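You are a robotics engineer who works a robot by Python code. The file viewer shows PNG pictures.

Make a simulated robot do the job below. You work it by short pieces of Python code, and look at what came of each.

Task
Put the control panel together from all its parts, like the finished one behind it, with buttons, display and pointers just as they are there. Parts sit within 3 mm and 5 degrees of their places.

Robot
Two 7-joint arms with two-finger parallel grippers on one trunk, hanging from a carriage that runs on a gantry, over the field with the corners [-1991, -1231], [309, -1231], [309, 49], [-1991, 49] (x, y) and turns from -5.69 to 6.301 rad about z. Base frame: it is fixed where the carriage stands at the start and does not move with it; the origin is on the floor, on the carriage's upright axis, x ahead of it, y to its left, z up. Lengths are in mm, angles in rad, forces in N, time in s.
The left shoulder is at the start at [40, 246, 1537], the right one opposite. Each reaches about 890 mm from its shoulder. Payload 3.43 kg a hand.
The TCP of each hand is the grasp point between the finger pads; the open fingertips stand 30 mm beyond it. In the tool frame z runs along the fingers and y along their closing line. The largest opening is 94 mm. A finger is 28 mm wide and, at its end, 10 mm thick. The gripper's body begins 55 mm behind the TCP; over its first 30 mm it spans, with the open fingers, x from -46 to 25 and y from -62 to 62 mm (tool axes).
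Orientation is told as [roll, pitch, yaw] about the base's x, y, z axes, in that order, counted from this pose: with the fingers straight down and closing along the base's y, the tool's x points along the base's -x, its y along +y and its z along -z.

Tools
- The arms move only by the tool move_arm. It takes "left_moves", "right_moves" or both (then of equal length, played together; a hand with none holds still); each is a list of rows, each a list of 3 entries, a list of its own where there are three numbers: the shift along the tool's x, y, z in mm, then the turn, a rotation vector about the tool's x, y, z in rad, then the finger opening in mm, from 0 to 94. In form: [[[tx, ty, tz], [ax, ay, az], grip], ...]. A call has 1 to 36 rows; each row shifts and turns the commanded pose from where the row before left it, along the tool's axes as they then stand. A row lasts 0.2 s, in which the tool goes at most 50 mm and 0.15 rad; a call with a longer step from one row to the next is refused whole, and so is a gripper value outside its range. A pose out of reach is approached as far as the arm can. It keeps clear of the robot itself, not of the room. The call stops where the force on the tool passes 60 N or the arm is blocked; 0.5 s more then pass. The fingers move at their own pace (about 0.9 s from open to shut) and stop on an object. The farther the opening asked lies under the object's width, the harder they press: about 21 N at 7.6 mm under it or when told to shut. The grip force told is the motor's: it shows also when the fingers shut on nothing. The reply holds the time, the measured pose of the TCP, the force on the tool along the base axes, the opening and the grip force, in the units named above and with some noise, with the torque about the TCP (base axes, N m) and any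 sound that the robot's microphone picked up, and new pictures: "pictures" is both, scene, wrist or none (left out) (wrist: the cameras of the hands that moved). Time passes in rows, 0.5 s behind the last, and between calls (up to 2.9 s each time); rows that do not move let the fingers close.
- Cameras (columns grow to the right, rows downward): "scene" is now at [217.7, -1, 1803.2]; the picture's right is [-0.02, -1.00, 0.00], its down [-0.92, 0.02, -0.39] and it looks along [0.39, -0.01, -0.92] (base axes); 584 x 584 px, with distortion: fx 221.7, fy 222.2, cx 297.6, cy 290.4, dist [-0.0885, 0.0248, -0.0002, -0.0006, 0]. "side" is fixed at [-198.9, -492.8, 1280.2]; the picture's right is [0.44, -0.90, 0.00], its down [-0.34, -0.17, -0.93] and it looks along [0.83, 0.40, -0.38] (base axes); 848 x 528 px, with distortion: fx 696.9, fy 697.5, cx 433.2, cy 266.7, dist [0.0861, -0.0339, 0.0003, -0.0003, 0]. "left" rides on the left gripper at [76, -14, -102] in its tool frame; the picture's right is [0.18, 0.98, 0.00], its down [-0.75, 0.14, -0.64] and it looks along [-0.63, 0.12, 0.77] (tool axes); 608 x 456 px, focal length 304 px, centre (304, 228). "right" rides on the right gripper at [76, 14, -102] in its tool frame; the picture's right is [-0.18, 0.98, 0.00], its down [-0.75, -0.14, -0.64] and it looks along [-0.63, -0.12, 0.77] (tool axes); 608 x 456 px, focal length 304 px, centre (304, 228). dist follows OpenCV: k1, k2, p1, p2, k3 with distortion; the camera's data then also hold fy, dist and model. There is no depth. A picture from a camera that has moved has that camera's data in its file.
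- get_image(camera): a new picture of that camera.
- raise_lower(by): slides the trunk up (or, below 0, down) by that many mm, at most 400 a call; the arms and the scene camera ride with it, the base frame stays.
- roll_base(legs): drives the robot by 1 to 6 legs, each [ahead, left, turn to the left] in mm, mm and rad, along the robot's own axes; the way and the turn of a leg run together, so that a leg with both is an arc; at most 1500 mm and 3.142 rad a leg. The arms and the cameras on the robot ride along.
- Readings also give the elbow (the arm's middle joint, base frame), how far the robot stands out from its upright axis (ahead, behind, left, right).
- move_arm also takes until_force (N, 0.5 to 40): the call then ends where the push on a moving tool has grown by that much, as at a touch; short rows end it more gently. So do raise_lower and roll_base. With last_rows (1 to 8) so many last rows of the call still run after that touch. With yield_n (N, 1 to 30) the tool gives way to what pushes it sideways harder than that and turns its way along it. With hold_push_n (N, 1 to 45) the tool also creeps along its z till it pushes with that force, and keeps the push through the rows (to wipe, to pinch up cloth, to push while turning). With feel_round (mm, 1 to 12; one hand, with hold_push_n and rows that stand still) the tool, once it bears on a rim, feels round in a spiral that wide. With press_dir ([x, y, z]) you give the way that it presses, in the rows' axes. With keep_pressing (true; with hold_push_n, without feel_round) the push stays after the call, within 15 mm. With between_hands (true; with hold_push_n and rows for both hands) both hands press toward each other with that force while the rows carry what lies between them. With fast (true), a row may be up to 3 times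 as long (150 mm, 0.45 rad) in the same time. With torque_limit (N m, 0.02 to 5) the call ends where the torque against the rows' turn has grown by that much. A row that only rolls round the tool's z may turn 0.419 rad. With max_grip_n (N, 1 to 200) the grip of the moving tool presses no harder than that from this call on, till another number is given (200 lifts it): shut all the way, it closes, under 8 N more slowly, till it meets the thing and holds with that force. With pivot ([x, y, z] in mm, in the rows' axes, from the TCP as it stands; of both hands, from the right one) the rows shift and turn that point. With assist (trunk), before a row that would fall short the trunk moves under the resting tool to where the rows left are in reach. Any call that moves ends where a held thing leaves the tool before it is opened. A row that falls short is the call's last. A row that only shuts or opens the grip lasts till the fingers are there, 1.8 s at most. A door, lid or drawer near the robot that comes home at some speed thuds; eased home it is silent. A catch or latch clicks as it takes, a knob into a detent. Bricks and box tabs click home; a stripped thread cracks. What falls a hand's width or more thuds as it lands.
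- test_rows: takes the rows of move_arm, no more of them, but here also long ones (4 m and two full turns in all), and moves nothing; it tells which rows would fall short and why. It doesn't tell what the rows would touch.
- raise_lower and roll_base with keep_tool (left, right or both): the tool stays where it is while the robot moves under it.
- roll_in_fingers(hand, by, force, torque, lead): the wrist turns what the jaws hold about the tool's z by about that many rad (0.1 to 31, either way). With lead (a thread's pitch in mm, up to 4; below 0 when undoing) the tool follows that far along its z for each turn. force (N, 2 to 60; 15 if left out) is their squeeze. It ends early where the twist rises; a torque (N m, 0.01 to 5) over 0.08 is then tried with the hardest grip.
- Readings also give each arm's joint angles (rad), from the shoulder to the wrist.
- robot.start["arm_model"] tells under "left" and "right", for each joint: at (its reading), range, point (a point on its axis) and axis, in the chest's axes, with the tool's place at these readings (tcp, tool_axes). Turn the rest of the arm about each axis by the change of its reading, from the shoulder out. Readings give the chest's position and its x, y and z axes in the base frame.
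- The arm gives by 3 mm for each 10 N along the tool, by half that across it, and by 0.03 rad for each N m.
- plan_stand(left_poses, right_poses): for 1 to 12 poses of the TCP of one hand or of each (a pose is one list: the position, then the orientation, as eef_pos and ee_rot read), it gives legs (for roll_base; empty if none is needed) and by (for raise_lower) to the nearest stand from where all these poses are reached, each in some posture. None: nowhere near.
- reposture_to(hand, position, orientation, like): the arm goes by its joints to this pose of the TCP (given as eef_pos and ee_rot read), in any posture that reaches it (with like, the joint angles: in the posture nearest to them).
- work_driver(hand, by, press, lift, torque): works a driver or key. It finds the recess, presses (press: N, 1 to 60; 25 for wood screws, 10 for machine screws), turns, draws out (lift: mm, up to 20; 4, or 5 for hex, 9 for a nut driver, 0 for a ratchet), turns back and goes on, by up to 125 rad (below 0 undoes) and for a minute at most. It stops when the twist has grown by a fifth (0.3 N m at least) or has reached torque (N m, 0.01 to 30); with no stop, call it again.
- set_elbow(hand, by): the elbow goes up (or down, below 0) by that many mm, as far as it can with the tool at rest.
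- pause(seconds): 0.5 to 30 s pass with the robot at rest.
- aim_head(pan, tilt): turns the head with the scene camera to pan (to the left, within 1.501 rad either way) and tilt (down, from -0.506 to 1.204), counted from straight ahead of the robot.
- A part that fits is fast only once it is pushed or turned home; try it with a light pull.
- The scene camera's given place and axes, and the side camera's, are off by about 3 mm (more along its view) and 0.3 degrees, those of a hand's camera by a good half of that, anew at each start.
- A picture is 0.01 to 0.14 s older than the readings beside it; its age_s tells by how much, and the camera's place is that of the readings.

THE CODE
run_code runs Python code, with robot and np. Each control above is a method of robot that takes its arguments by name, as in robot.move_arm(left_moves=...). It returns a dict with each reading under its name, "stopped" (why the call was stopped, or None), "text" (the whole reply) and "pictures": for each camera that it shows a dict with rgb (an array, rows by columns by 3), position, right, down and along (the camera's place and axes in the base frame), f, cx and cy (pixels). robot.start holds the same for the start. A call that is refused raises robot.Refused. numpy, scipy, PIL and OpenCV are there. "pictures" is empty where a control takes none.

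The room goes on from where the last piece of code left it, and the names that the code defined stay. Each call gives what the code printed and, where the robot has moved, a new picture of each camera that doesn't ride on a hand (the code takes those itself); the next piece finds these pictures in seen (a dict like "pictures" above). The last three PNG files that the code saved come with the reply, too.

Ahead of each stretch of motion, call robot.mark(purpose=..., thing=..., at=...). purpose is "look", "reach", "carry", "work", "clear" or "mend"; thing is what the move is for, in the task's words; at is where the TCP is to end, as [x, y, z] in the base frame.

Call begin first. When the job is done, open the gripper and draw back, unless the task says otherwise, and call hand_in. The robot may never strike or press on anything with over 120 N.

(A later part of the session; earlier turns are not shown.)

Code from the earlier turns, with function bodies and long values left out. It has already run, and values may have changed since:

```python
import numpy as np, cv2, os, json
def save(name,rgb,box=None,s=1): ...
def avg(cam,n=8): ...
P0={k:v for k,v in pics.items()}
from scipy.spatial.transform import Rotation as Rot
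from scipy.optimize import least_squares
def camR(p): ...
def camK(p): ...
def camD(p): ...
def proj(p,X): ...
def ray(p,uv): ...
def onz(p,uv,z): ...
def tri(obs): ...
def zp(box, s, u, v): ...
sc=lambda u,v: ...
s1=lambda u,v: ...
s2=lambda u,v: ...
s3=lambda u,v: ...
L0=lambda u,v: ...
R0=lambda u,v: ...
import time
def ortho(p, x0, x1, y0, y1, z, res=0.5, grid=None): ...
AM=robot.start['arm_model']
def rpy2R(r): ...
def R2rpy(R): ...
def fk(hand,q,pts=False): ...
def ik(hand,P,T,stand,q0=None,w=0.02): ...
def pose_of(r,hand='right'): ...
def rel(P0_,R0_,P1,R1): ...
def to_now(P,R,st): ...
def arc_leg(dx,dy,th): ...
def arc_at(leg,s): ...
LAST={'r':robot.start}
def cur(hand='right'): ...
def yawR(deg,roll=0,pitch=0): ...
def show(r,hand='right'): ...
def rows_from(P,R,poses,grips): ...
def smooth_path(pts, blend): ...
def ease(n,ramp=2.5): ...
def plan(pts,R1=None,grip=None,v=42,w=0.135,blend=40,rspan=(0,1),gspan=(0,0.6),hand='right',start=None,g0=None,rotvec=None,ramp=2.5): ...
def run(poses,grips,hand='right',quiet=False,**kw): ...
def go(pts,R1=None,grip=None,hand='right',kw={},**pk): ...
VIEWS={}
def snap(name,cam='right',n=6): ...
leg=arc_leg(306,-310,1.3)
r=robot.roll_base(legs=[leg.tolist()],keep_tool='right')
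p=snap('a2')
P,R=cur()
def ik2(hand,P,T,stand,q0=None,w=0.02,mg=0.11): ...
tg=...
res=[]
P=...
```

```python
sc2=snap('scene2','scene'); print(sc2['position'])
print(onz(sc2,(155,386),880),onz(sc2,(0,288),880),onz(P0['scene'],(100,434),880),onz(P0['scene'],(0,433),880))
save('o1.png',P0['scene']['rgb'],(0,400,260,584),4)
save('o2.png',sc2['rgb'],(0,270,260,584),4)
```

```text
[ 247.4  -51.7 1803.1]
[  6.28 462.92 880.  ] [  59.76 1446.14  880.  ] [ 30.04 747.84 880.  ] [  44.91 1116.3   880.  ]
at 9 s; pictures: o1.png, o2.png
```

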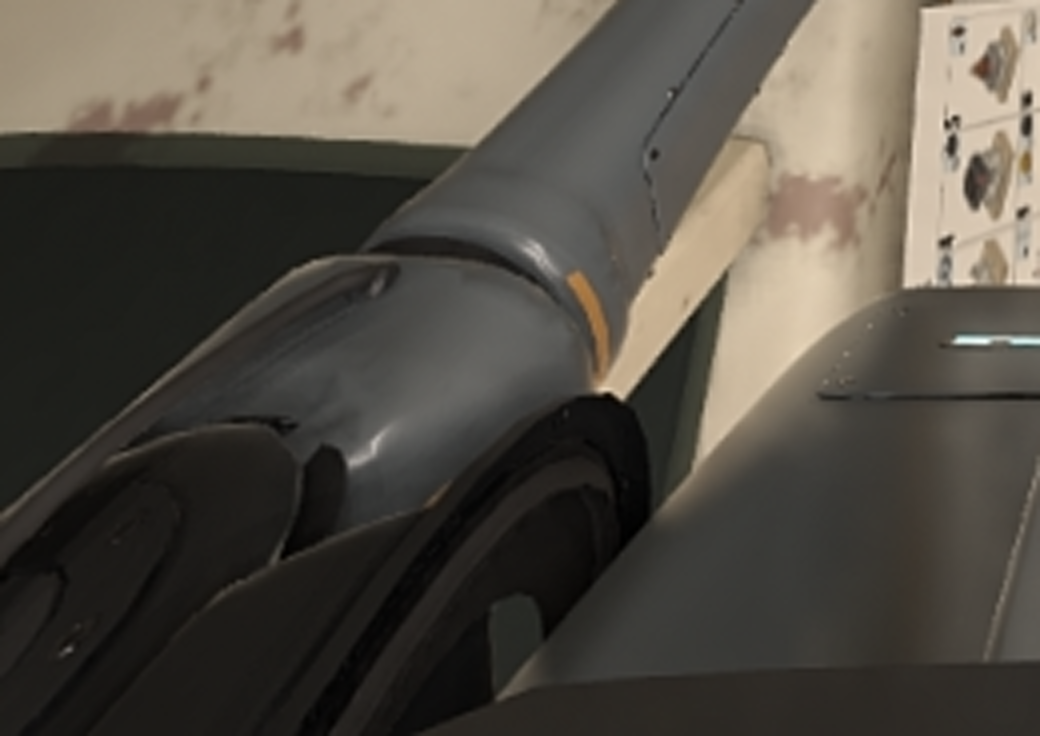

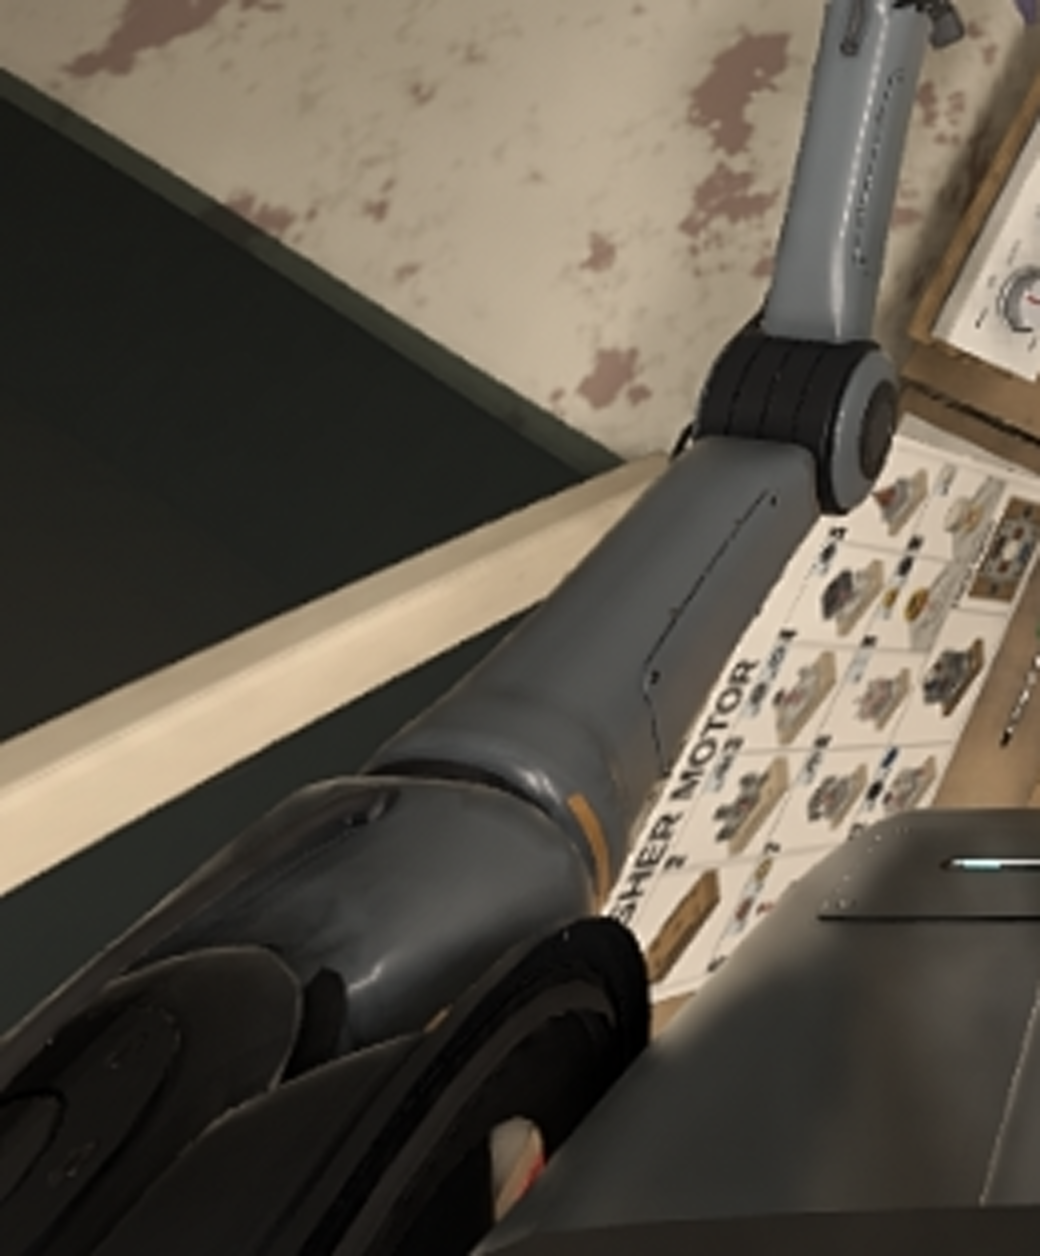

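```python
robot.mark(purpose='reach',thing='circuit board',at=[417,37,890])
r=go([(440,-130,1000)],yawR(90))
p=snap('a3'); P,R=cur(); print(R.T@(p['position']-P))
x,y,h=r['robot x, y, heading']
d=Rot.from_euler('z',-h).as_matrix()[:2,:2]@np.array([305-x,-205-y])
leg=arc_leg(d[0],d[1],1.3-h); print(leg)
r=robot.roll_base(legs=[leg.tolist()],keep_tool='right'); LAST['r']=r
print(r['text'])
p=snap('a4'); P,R=cur(); print(R.T@(p['position']-P))
save('w.png',p['rgb'],None,2)
```

```text
t 10.4 P [ 439.2 -130.5 1000.3] rpy [-0.23  0.06 89.9 ] F [0.1, -0.2, -0.3] M [0.01, 0.01, 0.01] open 48.0 grip 0.1 stop None
   >> right joints allow a turn about the tool's z of: [4.887, -3.142]
   rows 4 err [-0.8 -0.5  0.3] [-0.06 -0.23 -0.1 ] q [-0.152, -0.009, -0.152, 1.784, -0.503, -1.642, -0.51] chest z 1537.1
[  74.13   13.45 -103.38]
[ 124.36 -246.42    0.89]
time: 18.0
left_eef_pos: [278.5, 422.3, 1103.3]
left_ee_rot: [0.001, 0.002, 1.299]
left_ft_force: [-0.3, 0.3, 0.6]
left_moment: [0.02, -0.02, -0.02]
left_opening: 94.1
left_grasp_force: 0.1
left_joint angles: [0.524, -0.049, -0.082, 1.229, -0.009, -1.754, 0.103]
left_elbow: [149.9, 86.4, 1260.8]
right_eef_pos: [438.0, -130.4, 1000.6]
right_ee_rot: [-0.004, 0.003, 1.567]
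right_ft_force: [0.4, -0.1, 0.2]
right_moment: [-0.01, -0.03, -0.02]
right_opening: 48.0
right_grasp_force: 0.1
right_joint angles: [-0.358, 0.651, -1.026, 2.183, 0.066, -1.457, 0.812]
right_elbow: [704.5, -360.1, 1264.9]
trunk travel left (down, up): [-690.0, 91.0]
robot x, y, heading: [303.1, -204.2, 1.299]
stands out: [641.0, 115.0, 306.0, 509.0]
chest position: [303.9, -203.0, 1536.4]
chest axes: [[0.2684, 0.9633, -0.0003], [-0.9633, 0.2684, -0.0002], [-0.0001, 0.0003, 1.0]]
head pan, tilt: [-0.017, 1.176]
[  74.96   12.71 -102.13]
at 18 s; pictures: scene, side, w.png
```

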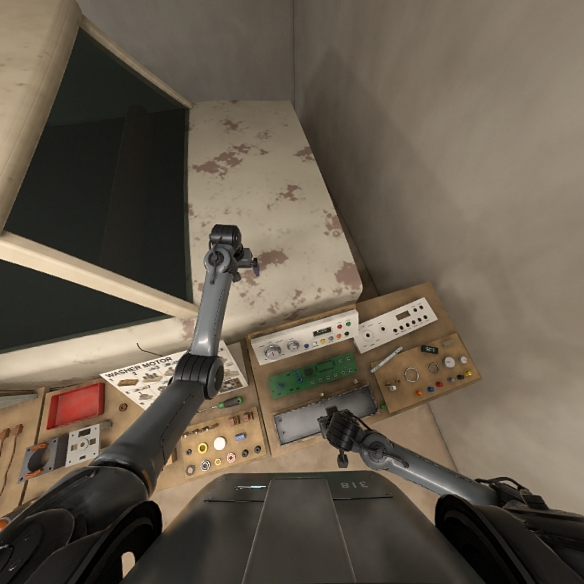

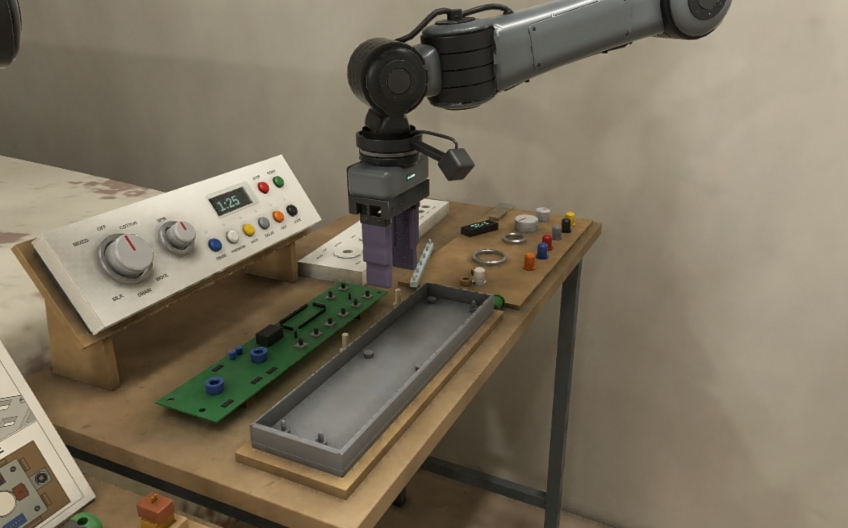

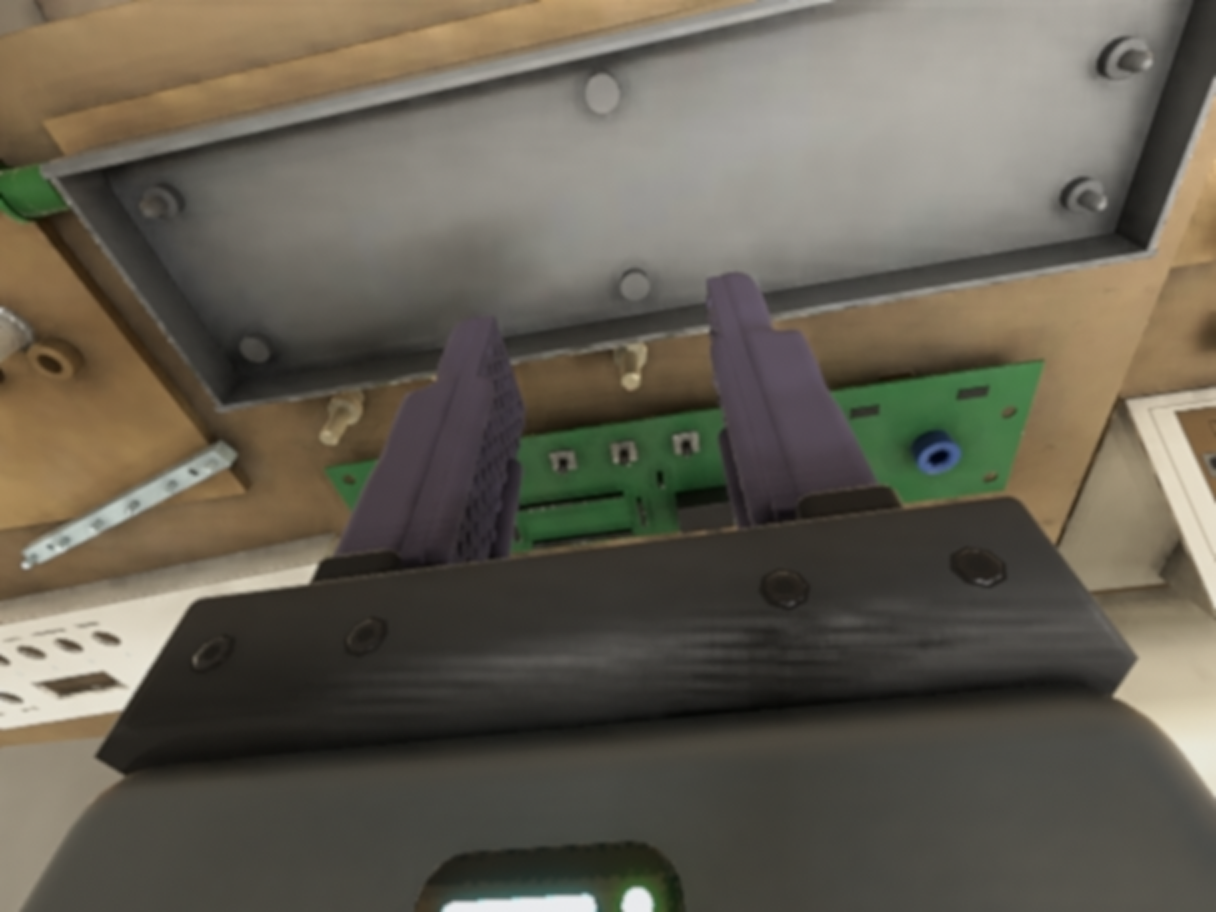

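```python
sd=snap('side4','side'); sc4=snap('scene4','scene')
def gridcrop(p,box,s,step=10,gain=1.0,marks=None):
    rgb=p['rgb'] if isinstance(p,dict) else p
    x0,y0,x1,y1=[int(b) for b in box]
    H,W=rgb.shape[:2]
    M=np.array([[s,0,(0.5-x0)*s-0.5],[0,s,(0.5-y0)*s-0.5]],float)
    im=cv2.warpAffine(rgb,M,((x1-x0)*s,(y1-y0)*s),flags=cv2.INTER_CUBIC)
    if gain!=1: im=np.clip(255*(im/255.)**(1/gain),0,255).astype(np.uint8)
    if step:
        for x in range((x0//step+1)*step,x1,step):
            u=int((x-x0+0.5)*s-0.5); cv2.line(im,(u,0),(u,6),(255,0,255),1); cv2.putText(im,str(x),(u-12,18),0,0.4,(255,0,255),1)
        for y in range((y0//step+1)*step,y1,step):
            v=int((y-y0+0.5)*s-0.5); cv2.line(im,(0,v),(6,v),(255,0,255),1); cv2.putText(im,str(y),(8,v+4),0,0.4,(255,0,255),1)
    if marks is not None:
        for uv in marks:
            for q in np.atleast_2d(uv):
                u=(q[0]-x0+0.5)*s-0.5; v=(q[1]-y0+0.5)*s-0.5
                if -5<u<im.shape[1]+5 and -5<v<im.shape[0]+5: cv2.circle(im,(int(u*16),int(v*16)),18,(255,255,0),-1,cv2.LINE_AA,4)
    return im
save('o1.png',gridcrop(sd,(330,130,490,300),7))
save('o2.png',gridcrop(VIEWS['a4'],(160,120,450,300),5,gain=1.3))
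a=[gridcrop(VIEWS['a4'],b,10,gain=1.3) for b in [(55,75,105,125),(540,5,590,55),(517,72,567,122),(290,160,340,210),(145,185,195,235),(442,202,492,252)]]
save('o3.png',np.vstack([np.hstack(a[:3]),np.hstack(a[3:])]))
```

```text
at 18 s; pictures: o1.png, o2.png, o3.png
```

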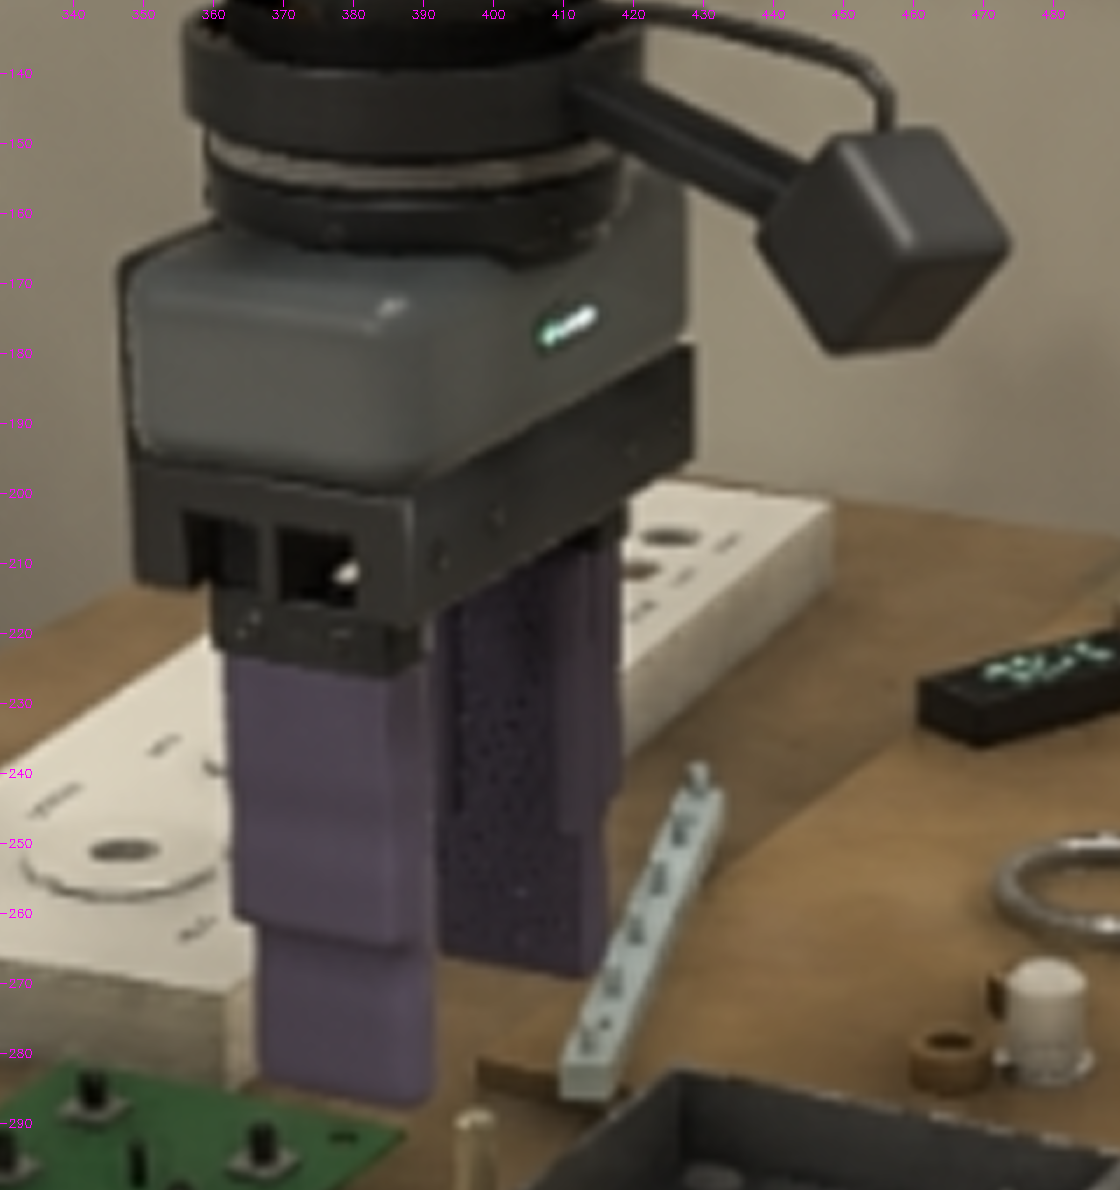

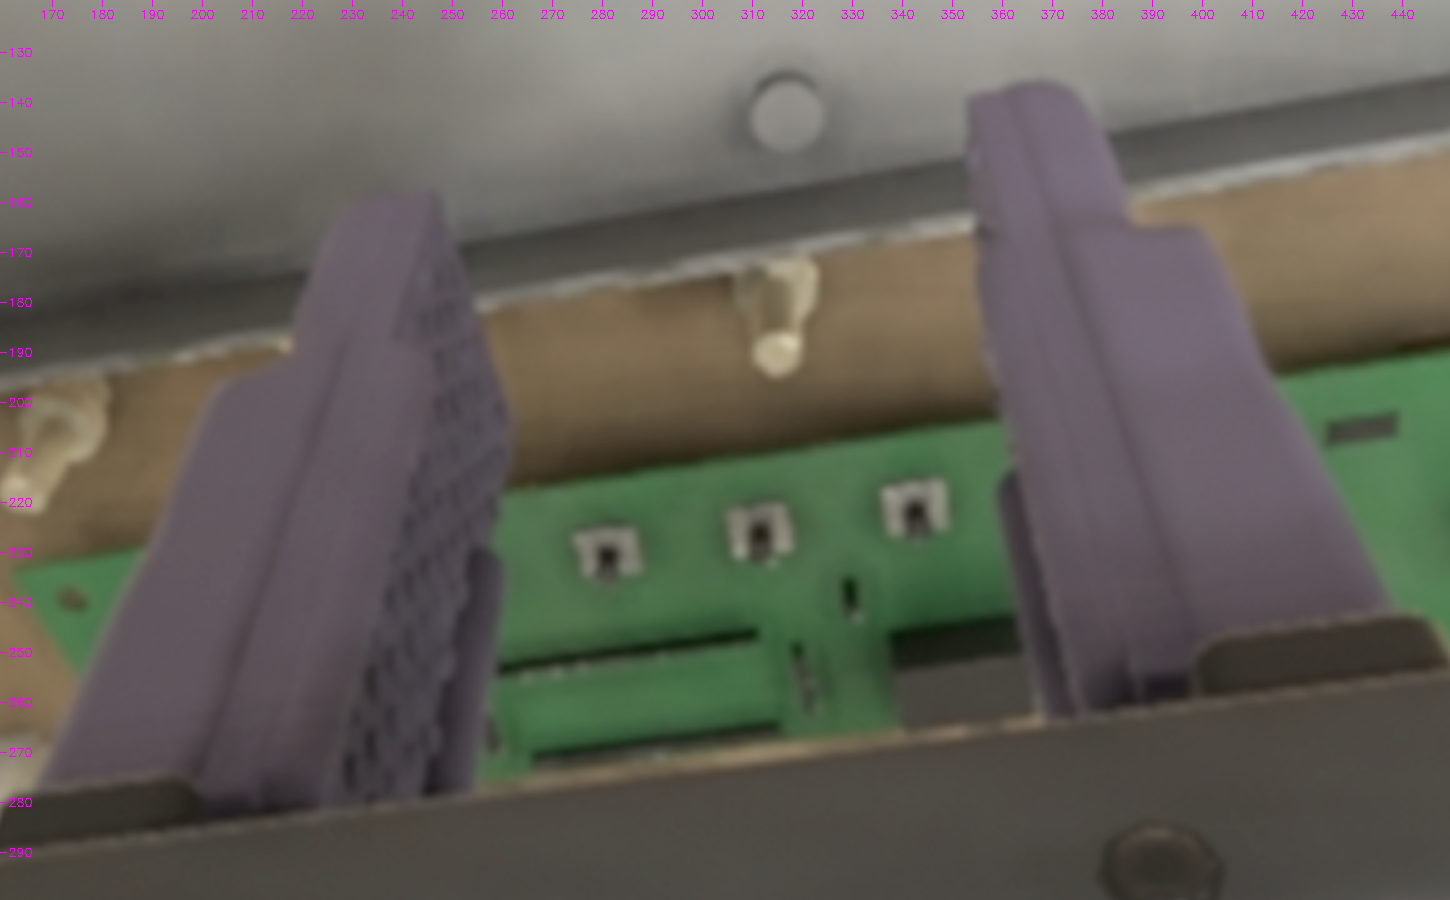

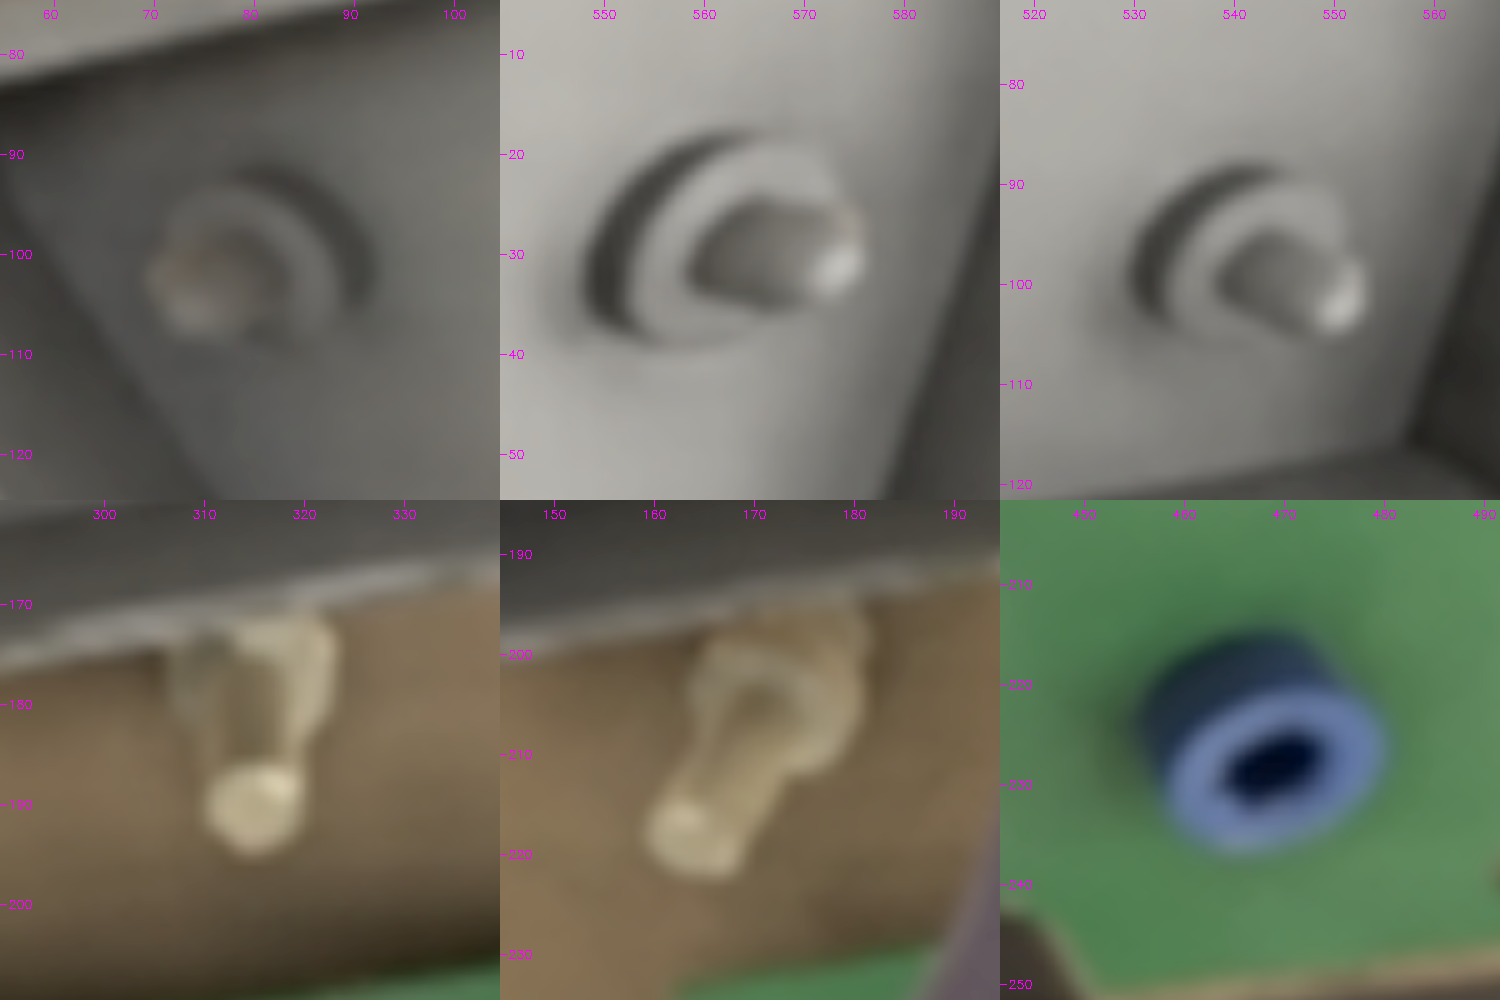

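```python
a=[gridcrop(VIEWS['right0'],b,8,gain=1.5) for b in [(160,155,240,245),(385,115,465,205)]]
b=[gridcrop(VIEWS['a3'],b,8,gain=1.5) for b in [(200,145,280,235),(335,125,415,215)]]
save('o1.png',np.vstack([np.hstack(a),np.hstack(b)]))
for n in ['right0','a1','a2','a3','a4']:
    p=VIEWS[n];P,R=p['tcp']; Rc=camR(p)
    print(n,R.T@(p['position']-P),np.degrees(Rot.from_matrix(R.T@Rc.T).as_euler('xyz')))
```

```text
right0 [  76.69   14.68 -103.39] [-39.93  -0.01 100.69]
a1 [  74.72   13.66 -101.3 ] [-39.92  -0.   100.64]
a2 [ 74.85  12.82 -99.73] [-39.86  -0.02 100.59]
a3 [  74.13   13.45 -103.38] [-39.8    0.03 100.66]
a4 [  74.96   12.71 -102.13] [-40.02   0.04 100.54]
at 18 s; pictures: o1.png
```

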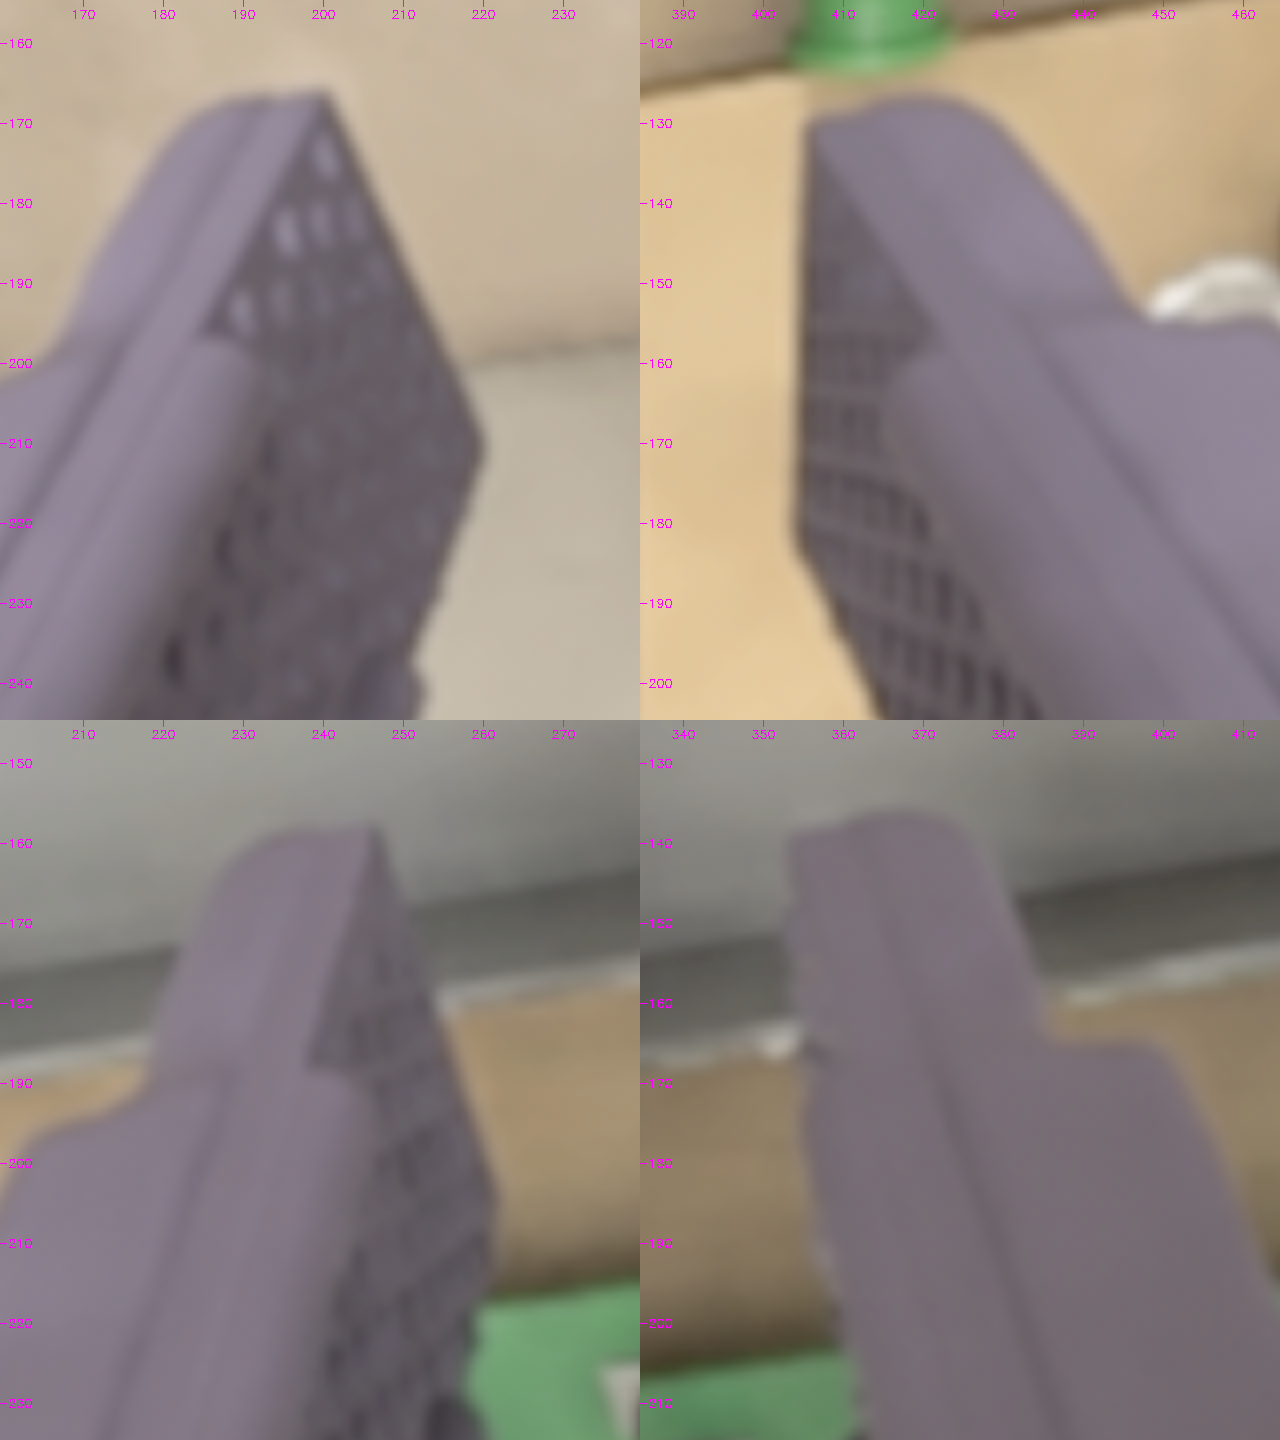

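```python
RC0=Rot.from_euler('xyz',[-39.9,0,100.62],degrees=True).as_matrix()   # camera axes (columns) in tool frame
def toolcam(t,Rc=RC0):
    return dict(position=np.array(t,float),right=Rc[:,0],down=Rc[:,1],along=Rc[:,2],f=303.9,cx=304.,cy=228.)
obs=[(94.2,-1,1,200.7,165.8),(94.2,-1,-1,220.3,210.8),(94.2,1,1,405.3,129.3),(94.2,1,-1,403.8,181.8),(48,-1,1,246.8,157.6),(48,-1,-1,262,205),(48,1,1,353,138.8)]
def f(x,free):
    c=toolcam(x[:3],Rot.from_rotvec(x[5:8]).as_matrix()@RC0)
    return np.r_[np.concatenate([proj(c,[sx*x[4],sy*(o/2+x[3]),30])-[u,v] for o,sy,sx,u,v in obs])/0.4,x[5:8]/free]
for fr in (1e-5,0.004):
    s=least_squares(f,[76,14,-102,0,14,0,0,0],args=(fr,)); print(s.x[:5],s.x[5:]*1000,s.fun*0.4)
```

```text
[  73.97   13.82 -101.16    1.05   13.71] [-0.  0.  0.] [-0.41 -0.12  0.39 -0.03  0.01  0.35  0.09  0.43 -0.3  -0.04  0.26 -0.7   0.04  0.04 -0.    0.    0.  ]
[  73.81   13.56 -101.34    1.07   13.7 ] [-2.29  1.36  0.71] [-0.39  0.05  0.4   0.12 -0.06  0.19  0.09  0.23 -0.29  0.05  0.29 -0.64  0.04 -0.05 -0.23  0.14  0.07]
at 18 s; pictures: none, as the robot has not moved
```

```python
from scipy.ndimage import map_coordinates, gaussian_filter
HE_t=np.array([73.97,13.82,-101.16]); HE_R=RC0.copy()
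def gmask(p):
    if p['cam'] not in('right','left'): return np.zeros(p['rgb'].shape[:2],bool)
    m=np.zeros((456,608),np.uint8); c=toolcam(HE_t); o=(p.get('open') or 94.2)/2
    cv2.fillPoly(m,[np.array([(95,298),(508,246),(570,328),(608,420),(608,456),(0,456),(0,440),(46,378)],np.int32)],1)
    for sy in (-1,1):
        for (w,y0,y1,z0,z1) in [(14,1,11.5,5,30),(16,-0.5,18,-50,7),(18,-1,20,-60,-45)]:
            pts=np.array([[x,sy*(o+y),z] for x in(-w,w) for y in(y0,y1) for z in(z0,z1)])
            cv2.fillConvexPoly(m,cv2.convexHull(proj(c,pts).round().astype(np.int32)),1)
    if p['cam']=='left': m=m[:,::-1].copy()
    return cv2.dilate(m,np.ones((7,7),np.uint8))>0
def prep(p):
    if 'F' not in p:
        p['F']=gaussian_filter(p['rgb'].astype(np.float32),(0.5,0.5,0)); p['mask']=gmask(p)
    return p
def adj(p,d):
    q={k:p[k] for k in ('f','cx','cy','fy','dist') if k in p}
    R=Rot.from_rotvec(d[3:6]).as_matrix()@camR(p).T
    q.update(position=np.array(p['position'],float)+d[:3],right=R[:,0],down=R[:,1],along=R[:,2]); return q
def edges(p,uv,n,r,pol=None,minstr=3):
    prep(p); ts=np.arange(-r-0.5,r+0.51,0.25); H,W=p['mask'].shape
    tg=np.c_[-n[:,1],n[:,0]]
    prof=0
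    for o in (-0.7,0,0.7):
        q=uv[:,None,:]+ts[None,:,None]*n[:,None,:]+o*tg[:,None,:]
        prof=prof+np.stack([map_coordinates(p['F'][...,k],[q[...,1],q[...,0]],order=1,mode='nearest') for k in range(3)],-1)/3
    prof=gaussian_filter(prof,(0,1.6,0),mode='nearest')
    d=(prof[:,2:]-prof[:,:-2])/0.5; t=ts[1:-1]
    if pol is None: g=np.linalg.norm(d,axis=-1)/np.sqrt(3)
    else:
        w=np.array(pol,float)*np.ones(3); g=d@(w/np.linalg.norm(w))/np.sqrt(3)
    pk=(g[:,1:-1]>=g[:,:-2])&(g[:,1:-1]>=g[:,2:])
    sc_=np.where(pk,g[:,1:-1]*np.exp(-0.5*(t[1:-1]/(r*0.9))**2),-1)
    i=sc_.argmax(1)+1; a=np.arange(len(uv))
    den=g[a,i-1]-2*g[a,i]+g[a,i+1]
    off=t[i]+0.25*np.clip(0.5*(g[a,i-1]-g[a,i+1])/np.where(np.abs(den)<1e-9,-1,den),-1,1)
    e=uv+off[:,None]*n
    ok=(sc_.max(1)>0)&(g[a,i]>minstr)&(uv[:,0]>3)&(uv[:,0]<W-4)&(uv[:,1]>3)&(uv[:,1]<H-4)
    ui=np.clip(uv.round().astype(int),0,[W-1,H-1]); ok&=~p['mask'][ui[:,1],ui[:,0]]
    return e,ok
def circ(c,r,n=24,a0=0,a1=360):
    a=np.radians(np.linspace(a0,a1,n,endpoint=(a1-a0)<360)); c=np.array(c,float)
    return c+r*np.c_[np.cos(a),np.sin(a),0*a], np.c_[np.cos(a),np.sin(a),0*a], np.c_[-np.sin(a),np.cos(a),0*a]
def seg(a,b,out,n=20,m=0.06):
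    a=np.array(a,float);b=np.array(b,float); t=np.linspace(m,1-m,n)[:,None]; d=(b-a)/np.linalg.norm(b-a)
    return a+t*(b-a), np.tile(np.array(out,float),(n,1)), np.tile(d,(n,1))
def rect(cx,cy,z,L,W,n=(20,8),sides='lrbt',m=0.08):
    x0,x1,y0,y1=cx-L/2,cx+L/2,cy-W/2,cy+W/2; o=[]
    if 'b' in sides:o.append(seg((x0,y0,z),(x1,y0,z),(0,-1,0),n[0],m))
    if 't' in sides:o.append(seg((x0,y1,z),(x1,y1,z),(0,1,0),n[0],m))
    if 'l' in sides:o.append(seg((x0,y0,z),(x0,y1,z),(-1,0,0),n[1],m))
    if 'r' in sides:o.append(seg((x1,y0,z),(x1,y1,z),(1,0,0),n[1],m))
    return tuple(np.vstack(k) for k in zip(*o))
def xf(c,t,R): return (c[0]@R.T+t,c[1]@R.T,c[2]@R.T)
def RR(v,pre): return Rot.from_euler('xyz',[v.get(pre+'rx',0),v.get(pre+'ry',0),v.get(pre+'a',0)],degrees=True).as_matrix()
def TT(v,pre): return np.array([v[pre+'x'],v[pre+'y'],v[pre+'z']])
def fit(views,model,prm,camsig,radii=(4,2.5,1.5,1.2),sig=0.35,verbose=True,pts=None):
    # prm: name->(value,sigma; 0 = fixed). model(v,viewname,cam)-> list of (curve,pol). camsig: view->(mm,rad) or None
    names=[k for k in prm if prm[k][1]>0]; v={k:prm[k][0] for k in prm}
    vs=[n for n in views if camsig.get(n)]
    x0=np.r_[[prm[k][0] for k in names],np.zeros(6*len(vs))]
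    sg=np.r_[[prm[k][1] for k in names],np.concatenate([[camsig[n][0]]*3+[camsig[n][1]]*3 for n in vs]) if vs else []]
    x=x0.copy()
    for j,n in enumerate(vs):
        if 'd' in VIEWS[n]: x[len(names)+6*j:len(names)+6*j+6]=VIEWS[n]['d']
    def unpack(x):
        vv=dict(v); vv.update(zip(names,x[:len(names)]))
        cams={n:adj(VIEWS[n],x[len(names)+6*vs.index(n):][:6] if n in vs else VIEWS[n].get('d',np.zeros(6))) for n in views}
        return vv,cams
    for r in radii:
        vv,cams=unpack(x); A={}
        for n in views:
            E=[];N=[];O=[]
            for c,pol in model(vv,n,cams[n]):
                uv=proj(cams[n],c[0]); t=proj(cams[n],c[0]+0.05*c[2])-uv; t/=np.linalg.norm(t,axis=1,keepdims=True)+1e-12
                nn=np.c_[-t[:,1],t[:,0]]; o=proj(cams[n],c[0]+0.05*c[1])-uv
                nn*=np.where((nn*o).sum(1)<0,-1,1)[:,None]
                e,ok=edges(VIEWS[n],uv,nn,r,pol); E.append(e);N.append(nn);O.append(ok)
            A[n]=(np.vstack(E),np.vstack(N),np.concatenate(O)) if E else None
        def resid(x,split=False):
            vv,cams=unpack(x); out=[]
            for n in views:
                if A[n] is None: out.append(np.zeros(0)); continue
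                e,nn,ok=A[n]; X=np.vstack([c[0] for c,_ in model(vv,n,cams[n])])
                out.append(((proj(cams[n],X[ok])-e[ok])*nn[ok]).sum(1))
            if split: return out
            z=np.concatenate(out)/sig; k=max(1.0,r/1.5)
            z=np.sign(z)*k*np.sqrt(np.log1p((z/k)**2))*0.6
            ex=np.concatenate([(proj(cams[n],X)-uv)/s_ for n,X,uv,s_ in pts(vv)]) if pts else []
            return np.r_[z,ex,(x-x0)/sg]
        s=least_squares(resid,x,x_scale=sg,max_nfev=12); x=s.x
    vv,cams=unpack(x); cov=np.linalg.pinv((s.jac*sg).T@(s.jac*sg)); sd_=np.sqrt(np.diag(cov))*sg
    if verbose:
        print('  '.join('%s=%.2f(%.2f)'%(k,vv[k],sd_[i]) for i,k in enumerate(names)))
        for n,o in zip(views,resid(x,True)):
            print('  ',n,len(o),'med|r| %.2f'%np.median(np.abs(o)) if len(o) else '', (x[len(names)+6*vs.index(n):][:6]*[1,1,1,1e3,1e3,1e3]) if n in vs else '')
    ds={n:x[len(names)+6*j:][:6].copy() for j,n in enumerate(vs)}
    return vv,cams,ds
def overlay(n,cam,curves,box,s,gain=1.0):
    return gridcrop(VIEWS[n],box,s,step=20,gain=gain,marks=[proj(cam,c[0]) for c,_ in curves])
for n in ('left0','right0'): VIEWS[n]['open']=94.2
# first guesses from picked points
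A4=lambda u,v:(VIEWS['a4'],((u+.5)/2-.5,(v+.5)/2-.5)); A1=lambda u,v:(VIEWS['a1'],((u+.5)/2-.5,(v+.5)/2-.5))
for n,o in dict(st_mb=[A4(603,92),A1(606,70)],st_mt=[A4(634,286),A1(630,223),s3(914,370)],st_rt=[A4(255,350),A1(329,277),s3(1166,156),R0(1021,70)],
  pin_r=[A4(147,210),A1(260,160),s3(1334,165),R0(877,108)],pin_lb=[A4(1148,62),A1(1003,50),s3(723,690)],pin_lt=[A4(1103,205),A1(984,157),s3(576,643)],
  h_lb=[A4(1010,412),A1(933,336),s3(249,600)],h_lt=[A4(990,478),A1(922,395),s3(123,560)],h_r=[A4(348,480),A1(394,396),s3(956,130),L0(184,74)],
  enc=[A4(938,457),A1(877,374),s3(298,486)],pnl=[A4(1043,360),A1(956,292),s3(308,650)],pfr=[A4(324,468),A1(375,384),s3(992,127),L0(168,94)]).items():
    print(n,*tri(o))
```

```text
st_mb [ 433.64 -171.86  884.95] [-0.22 -0.06  0.3   0.08]
st_mt [435.05 -97.9  863.24] [ 0.07 -0.7   0.22  1.24  0.58  0.06]
st_rt [ 601.09 -101.71  869.86] [ 1.38 -0.19  1.51  1.22  0.6  -2.61 -1.68  0.87]
pin_r [ 601.72 -164.77  878.64] [ 1.04  0.48  0.66  1.43  0.33 -2.41 -2.99  0.33]
pin_lb [ 263.54 -146.29  874.69] [-0.99  0.12  1.27 -0.67 -0.4  -0.42]
pin_lt [ 263.61 -102.43  875.19] [-0.59 -0.68  0.54  0.13 -0.65 -0.53]
h_lb [263.78   4.56 856.9 ] [-0.73 -0.31  0.85 -0.06 -0.22 -0.33]
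h_lt [264.31  48.91 856.77] [-0.63 -0.5   0.74  0.12 -0.21 -0.36]
h_r [603.41 -16.91 860.93] [ 0.1  -0.68  0.63  0.22  1.67 -1.76  0.89 -0.55]
enc [299.53  18.62 867.68] [-0.3  -0.04  0.39 -0.01 -0.01 -0.06]
pnl [254.59 -22.9  855.51] [-0.81 -0.23  0.74 -0.69 -0.65 -0.62]
pfr [613.17 -26.73 860.02] [-0.42 -0.78  0.07  0.76  1.83 -1.71  1.32 -1.49]
at 18 s; pictures: none, as the robot has not moved
```

```python
for n in ['a1','a2','a3','a4']: VIEWS[n]['open']=48
SW=[(-12+32*k,-23) for k in range(6)]+[(123,24),(157,24)]
def pcb_curves(v,n,cam,pre='p',full=True):
    t,R=TT(v,pre),RR(v,pre); cp=R.T@(cam['position']-t); o=[]
    sides='t' + ('b' if cp[1]>-42 else '')+('l' if cp[0]>-180 else '')+('r' if cp[0]<180 else '')
    if cp[1]>42: sides=sides[1:]
    o.append((rect(0,0,0,v['pL'],v['pW'],(30,10),sides,0.04),(1,-0.7,0)))
    hid=''.join(s_ for s_ in 'lrbt' if s_ not in sides)
    if hid: o.append((rect(0,0,-v['pT'],v['pL'],v['pW'],(30,10),hid,0.04),(1,-0.7,0)))
    for k,(x,y) in enumerate([(-v['hx'],v['hy1']),(-v['hx'],v['hy2']),(v['hx'],v['hy3'])]):
        o.append((circ((x,y,-0.5),v['hr'],12),(-0.3,1,0.3)))
    for x in (v['e1'],v['e2']):
        a=np.degrees(np.arctan2(v['ey']-cp[1],x-cp[0]))
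        o.append((circ((x,v['ey'],v['eh']),v['er'],12,a-80,a+80),(0,0,-1)))
        o.append((circ((x,v['ey'],v['eh']),v['er'],10,a+120,a+240),-1))
    if full:
      for k in range(8):
        x,y=(v['s0']+v['sp']*k,v['sy']) if k<6 else (v['s%d'%k],v['sy2'])
        sd_=('l' if cp[0]>x-6 else '')+('r' if cp[0]<x+6 else '')+('b' if cp[1]>y-6 else '')+('t' if cp[1]<y+6 else '')
        o.append((rect(x,y,v['sh'],v['sw'],v['sw'],(3,3),'lrbt',0.2),(-1,-0.5,-1)))
    return [(xf(c,t,R),pol) for c,pol in o]
def house_curves(v,n,cam,stand=True):
    t,R=TT(v,'h'),RR(v,'h'); cp=R.T@(cam['position']-t); o=[]
    o.append((rect(0,0,0,v['hL'],v['hW'],(30,10),m=0.04),None))
    o.append((rect(0,0,0,v['hL']-2*v['hT'],v['hW']-2*v['hT'],(30,10),m=0.04),1))
    if stand:
      for k,(x,y) in enumerate([(-v['hx'],v['hy1']),(-v['hx'],v['hy2']),(v['hx'],v['hy3']),(v['hx'],v['st_y']),(v['st_x'],v['st_y']),(v['st_x'],-v['st_y'])]):
        a=np.degrees(np.arctan2(cp[1]-y,cp[0]-x))
        if n.startswith('side') and k in(0,1,2,5): continue
        o.append((circ((x+v['hox'],y+v['hoy'],v['stz']),v['str'],12,a-75,a+75),-1))
    return [(xf(c,t,R),pol) for c,pol in o]
prm=dict(px=(433.8,5),py=(17,5),pz=(857,5),pa=(0,2),pL=(360,3),pW=(84,3),pT=(2,0.5),hx=(170,3),hy1=(32,2),hy2=(-12,2),hy3=(-34,2),hr=(3.5,1),
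 e1=(-135,2),e2=(-60,2),ey=(2,2),eh=(12,2),er=(9,1),s0=(-12,2),sp=(32,0.5),sy=(-23,2),s6=(123,2),s7=(157,2),sy2=(24,2),sh=(2,1),sw=(12,1))
prm.update(hX=(432.5,5),hY=(-132,5),hZ=(878,5),ha=(0,2),hL=(384,3),hW=(104,3),hT=(3,1),st_x=(0,2),st_y=(34,2),stz=(-16,3),str=(6,1),hox=(0,0),hoy=(0,0))
def house_curves(v,n,cam,stand=True):
    t,R=np.array([v['hX'],v['hY'],v['hZ']]),RR(v,'h'); cp=R.T@(cam['position']-t); o=[]
    o.append((rect(0,0,0,v['hL'],v['hW'],(30,10),m=0.04),-1))
    o.append((rect(0,0,0,v['hL']-2*v['hT'],v['hW']-2*v['hT'],(30,10),m=0.04),1))
    if stand:
      for k,(x,y) in enumerate([(-v['hx'],v['hy1']),(-v['hx'],v['hy2']),(v['hx'],v['hy3']),(v['hx'],v['st_y']),(v['st_x'],v['st_y']),(v['st_x'],-v['st_y'])]):
        a=np.degrees(np.arctan2(cp[1]-y,cp[0]-x))
        if n.startswith('side') and k in(0,1,2,5): continue
        o.append((circ((x+v['hox'],y+v['hoy'],v['stz']),v['str'],12,a-75,a+75),-1))
    return [(xf(c,t,R),pol) for c,pol in o]
def model1(v,n,cam): return pcb_curves(v,n,cam)+house_curves(v,n,cam)
views=['a1','a2','a3','a4','side0','left0','right0']
cs={n:(1.5,0.003) for n in views}; cs['side0']=(3,0.005)
t0=time.time()
v,cams,ds=fit(views,model1,prm,cs,radii=(4,3,2,1.5)); print(time.time()-t0)
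save('o1.png',overlay('a4',cams['a4'],model1(v,'a4',cams['a4']),(0,0,608,280),3))
save('o2.png',overlay('side0',cams['side0'],model1(v,'side0',cams['side0']),(140,260,520,510),4))
```

```text
px=434.92(0.73)  py=16.02(0.88)  pz=858.91(1.01)  pa=-0.04(0.09)  pL=358.70(0.94)  pW=83.57(0.40)  pT=2.36(0.30)  hx=170.22(0.44)  hy1=30.66(0.17)  hy2=-13.29(0.14)  hy3=-31.21(0.18)  hr=3.16(0.08)  e1=-134.94(0.39)  e2=-60.13(0.54)  ey=0.41(0.30)  eh=10.92(0.28)  er=10.26(0.10)  s0=-12.47(0.23)  sp=31.97(0.10)  sy=-25.53(0.23)  s6=121.42(0.92)  s7=155.35(0.54)  sy2=20.55(0.36)  sh=2.69(0.22)  sw=12.56(0.13)  hX=434.18(0.69)  hY=-133.33(0.69)  hZ=881.31(0.94)  ha=-0.05(0.08)  hL=383.81(1.01)  hW=104.97(0.29)  hT=4.05(0.06)  st_x=0.05(0.15)  st_y=35.03(0.14)  stz=-15.97(0.32)  str=5.76(0.08)
   a1 317 med|r| 0.16 [-0.86  0.17  0.31  0.97 -1.15  0.49]
   a2 318 med|r| 0.17 [-0.61 -0.27  1.16  1.28  0.96 -1.96]
   a3 269 med|r| 0.19 [ 0.48 -0.84 -1.82  2.63 -1.12  4.87]
   a4 262 med|r| 0.21 [-0.73 -0.17 -0.84  0.02 -0.26 -0.66]
   side0 389 med|r| 0.23 [ 2.87  5.05  2.5  -5.79  0.16 -2.85]
   left0 46 med|r| 0.20 [-0.26  2.22 -0.6   2.97  0.63  1.71]
   right0 58 med|r| 0.53 [ 1.01 -2.17  0.7  -1.12 -1.86 -1.49]
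150.96524834632874
at 18 s; pictures: o1.png, o2.png
```

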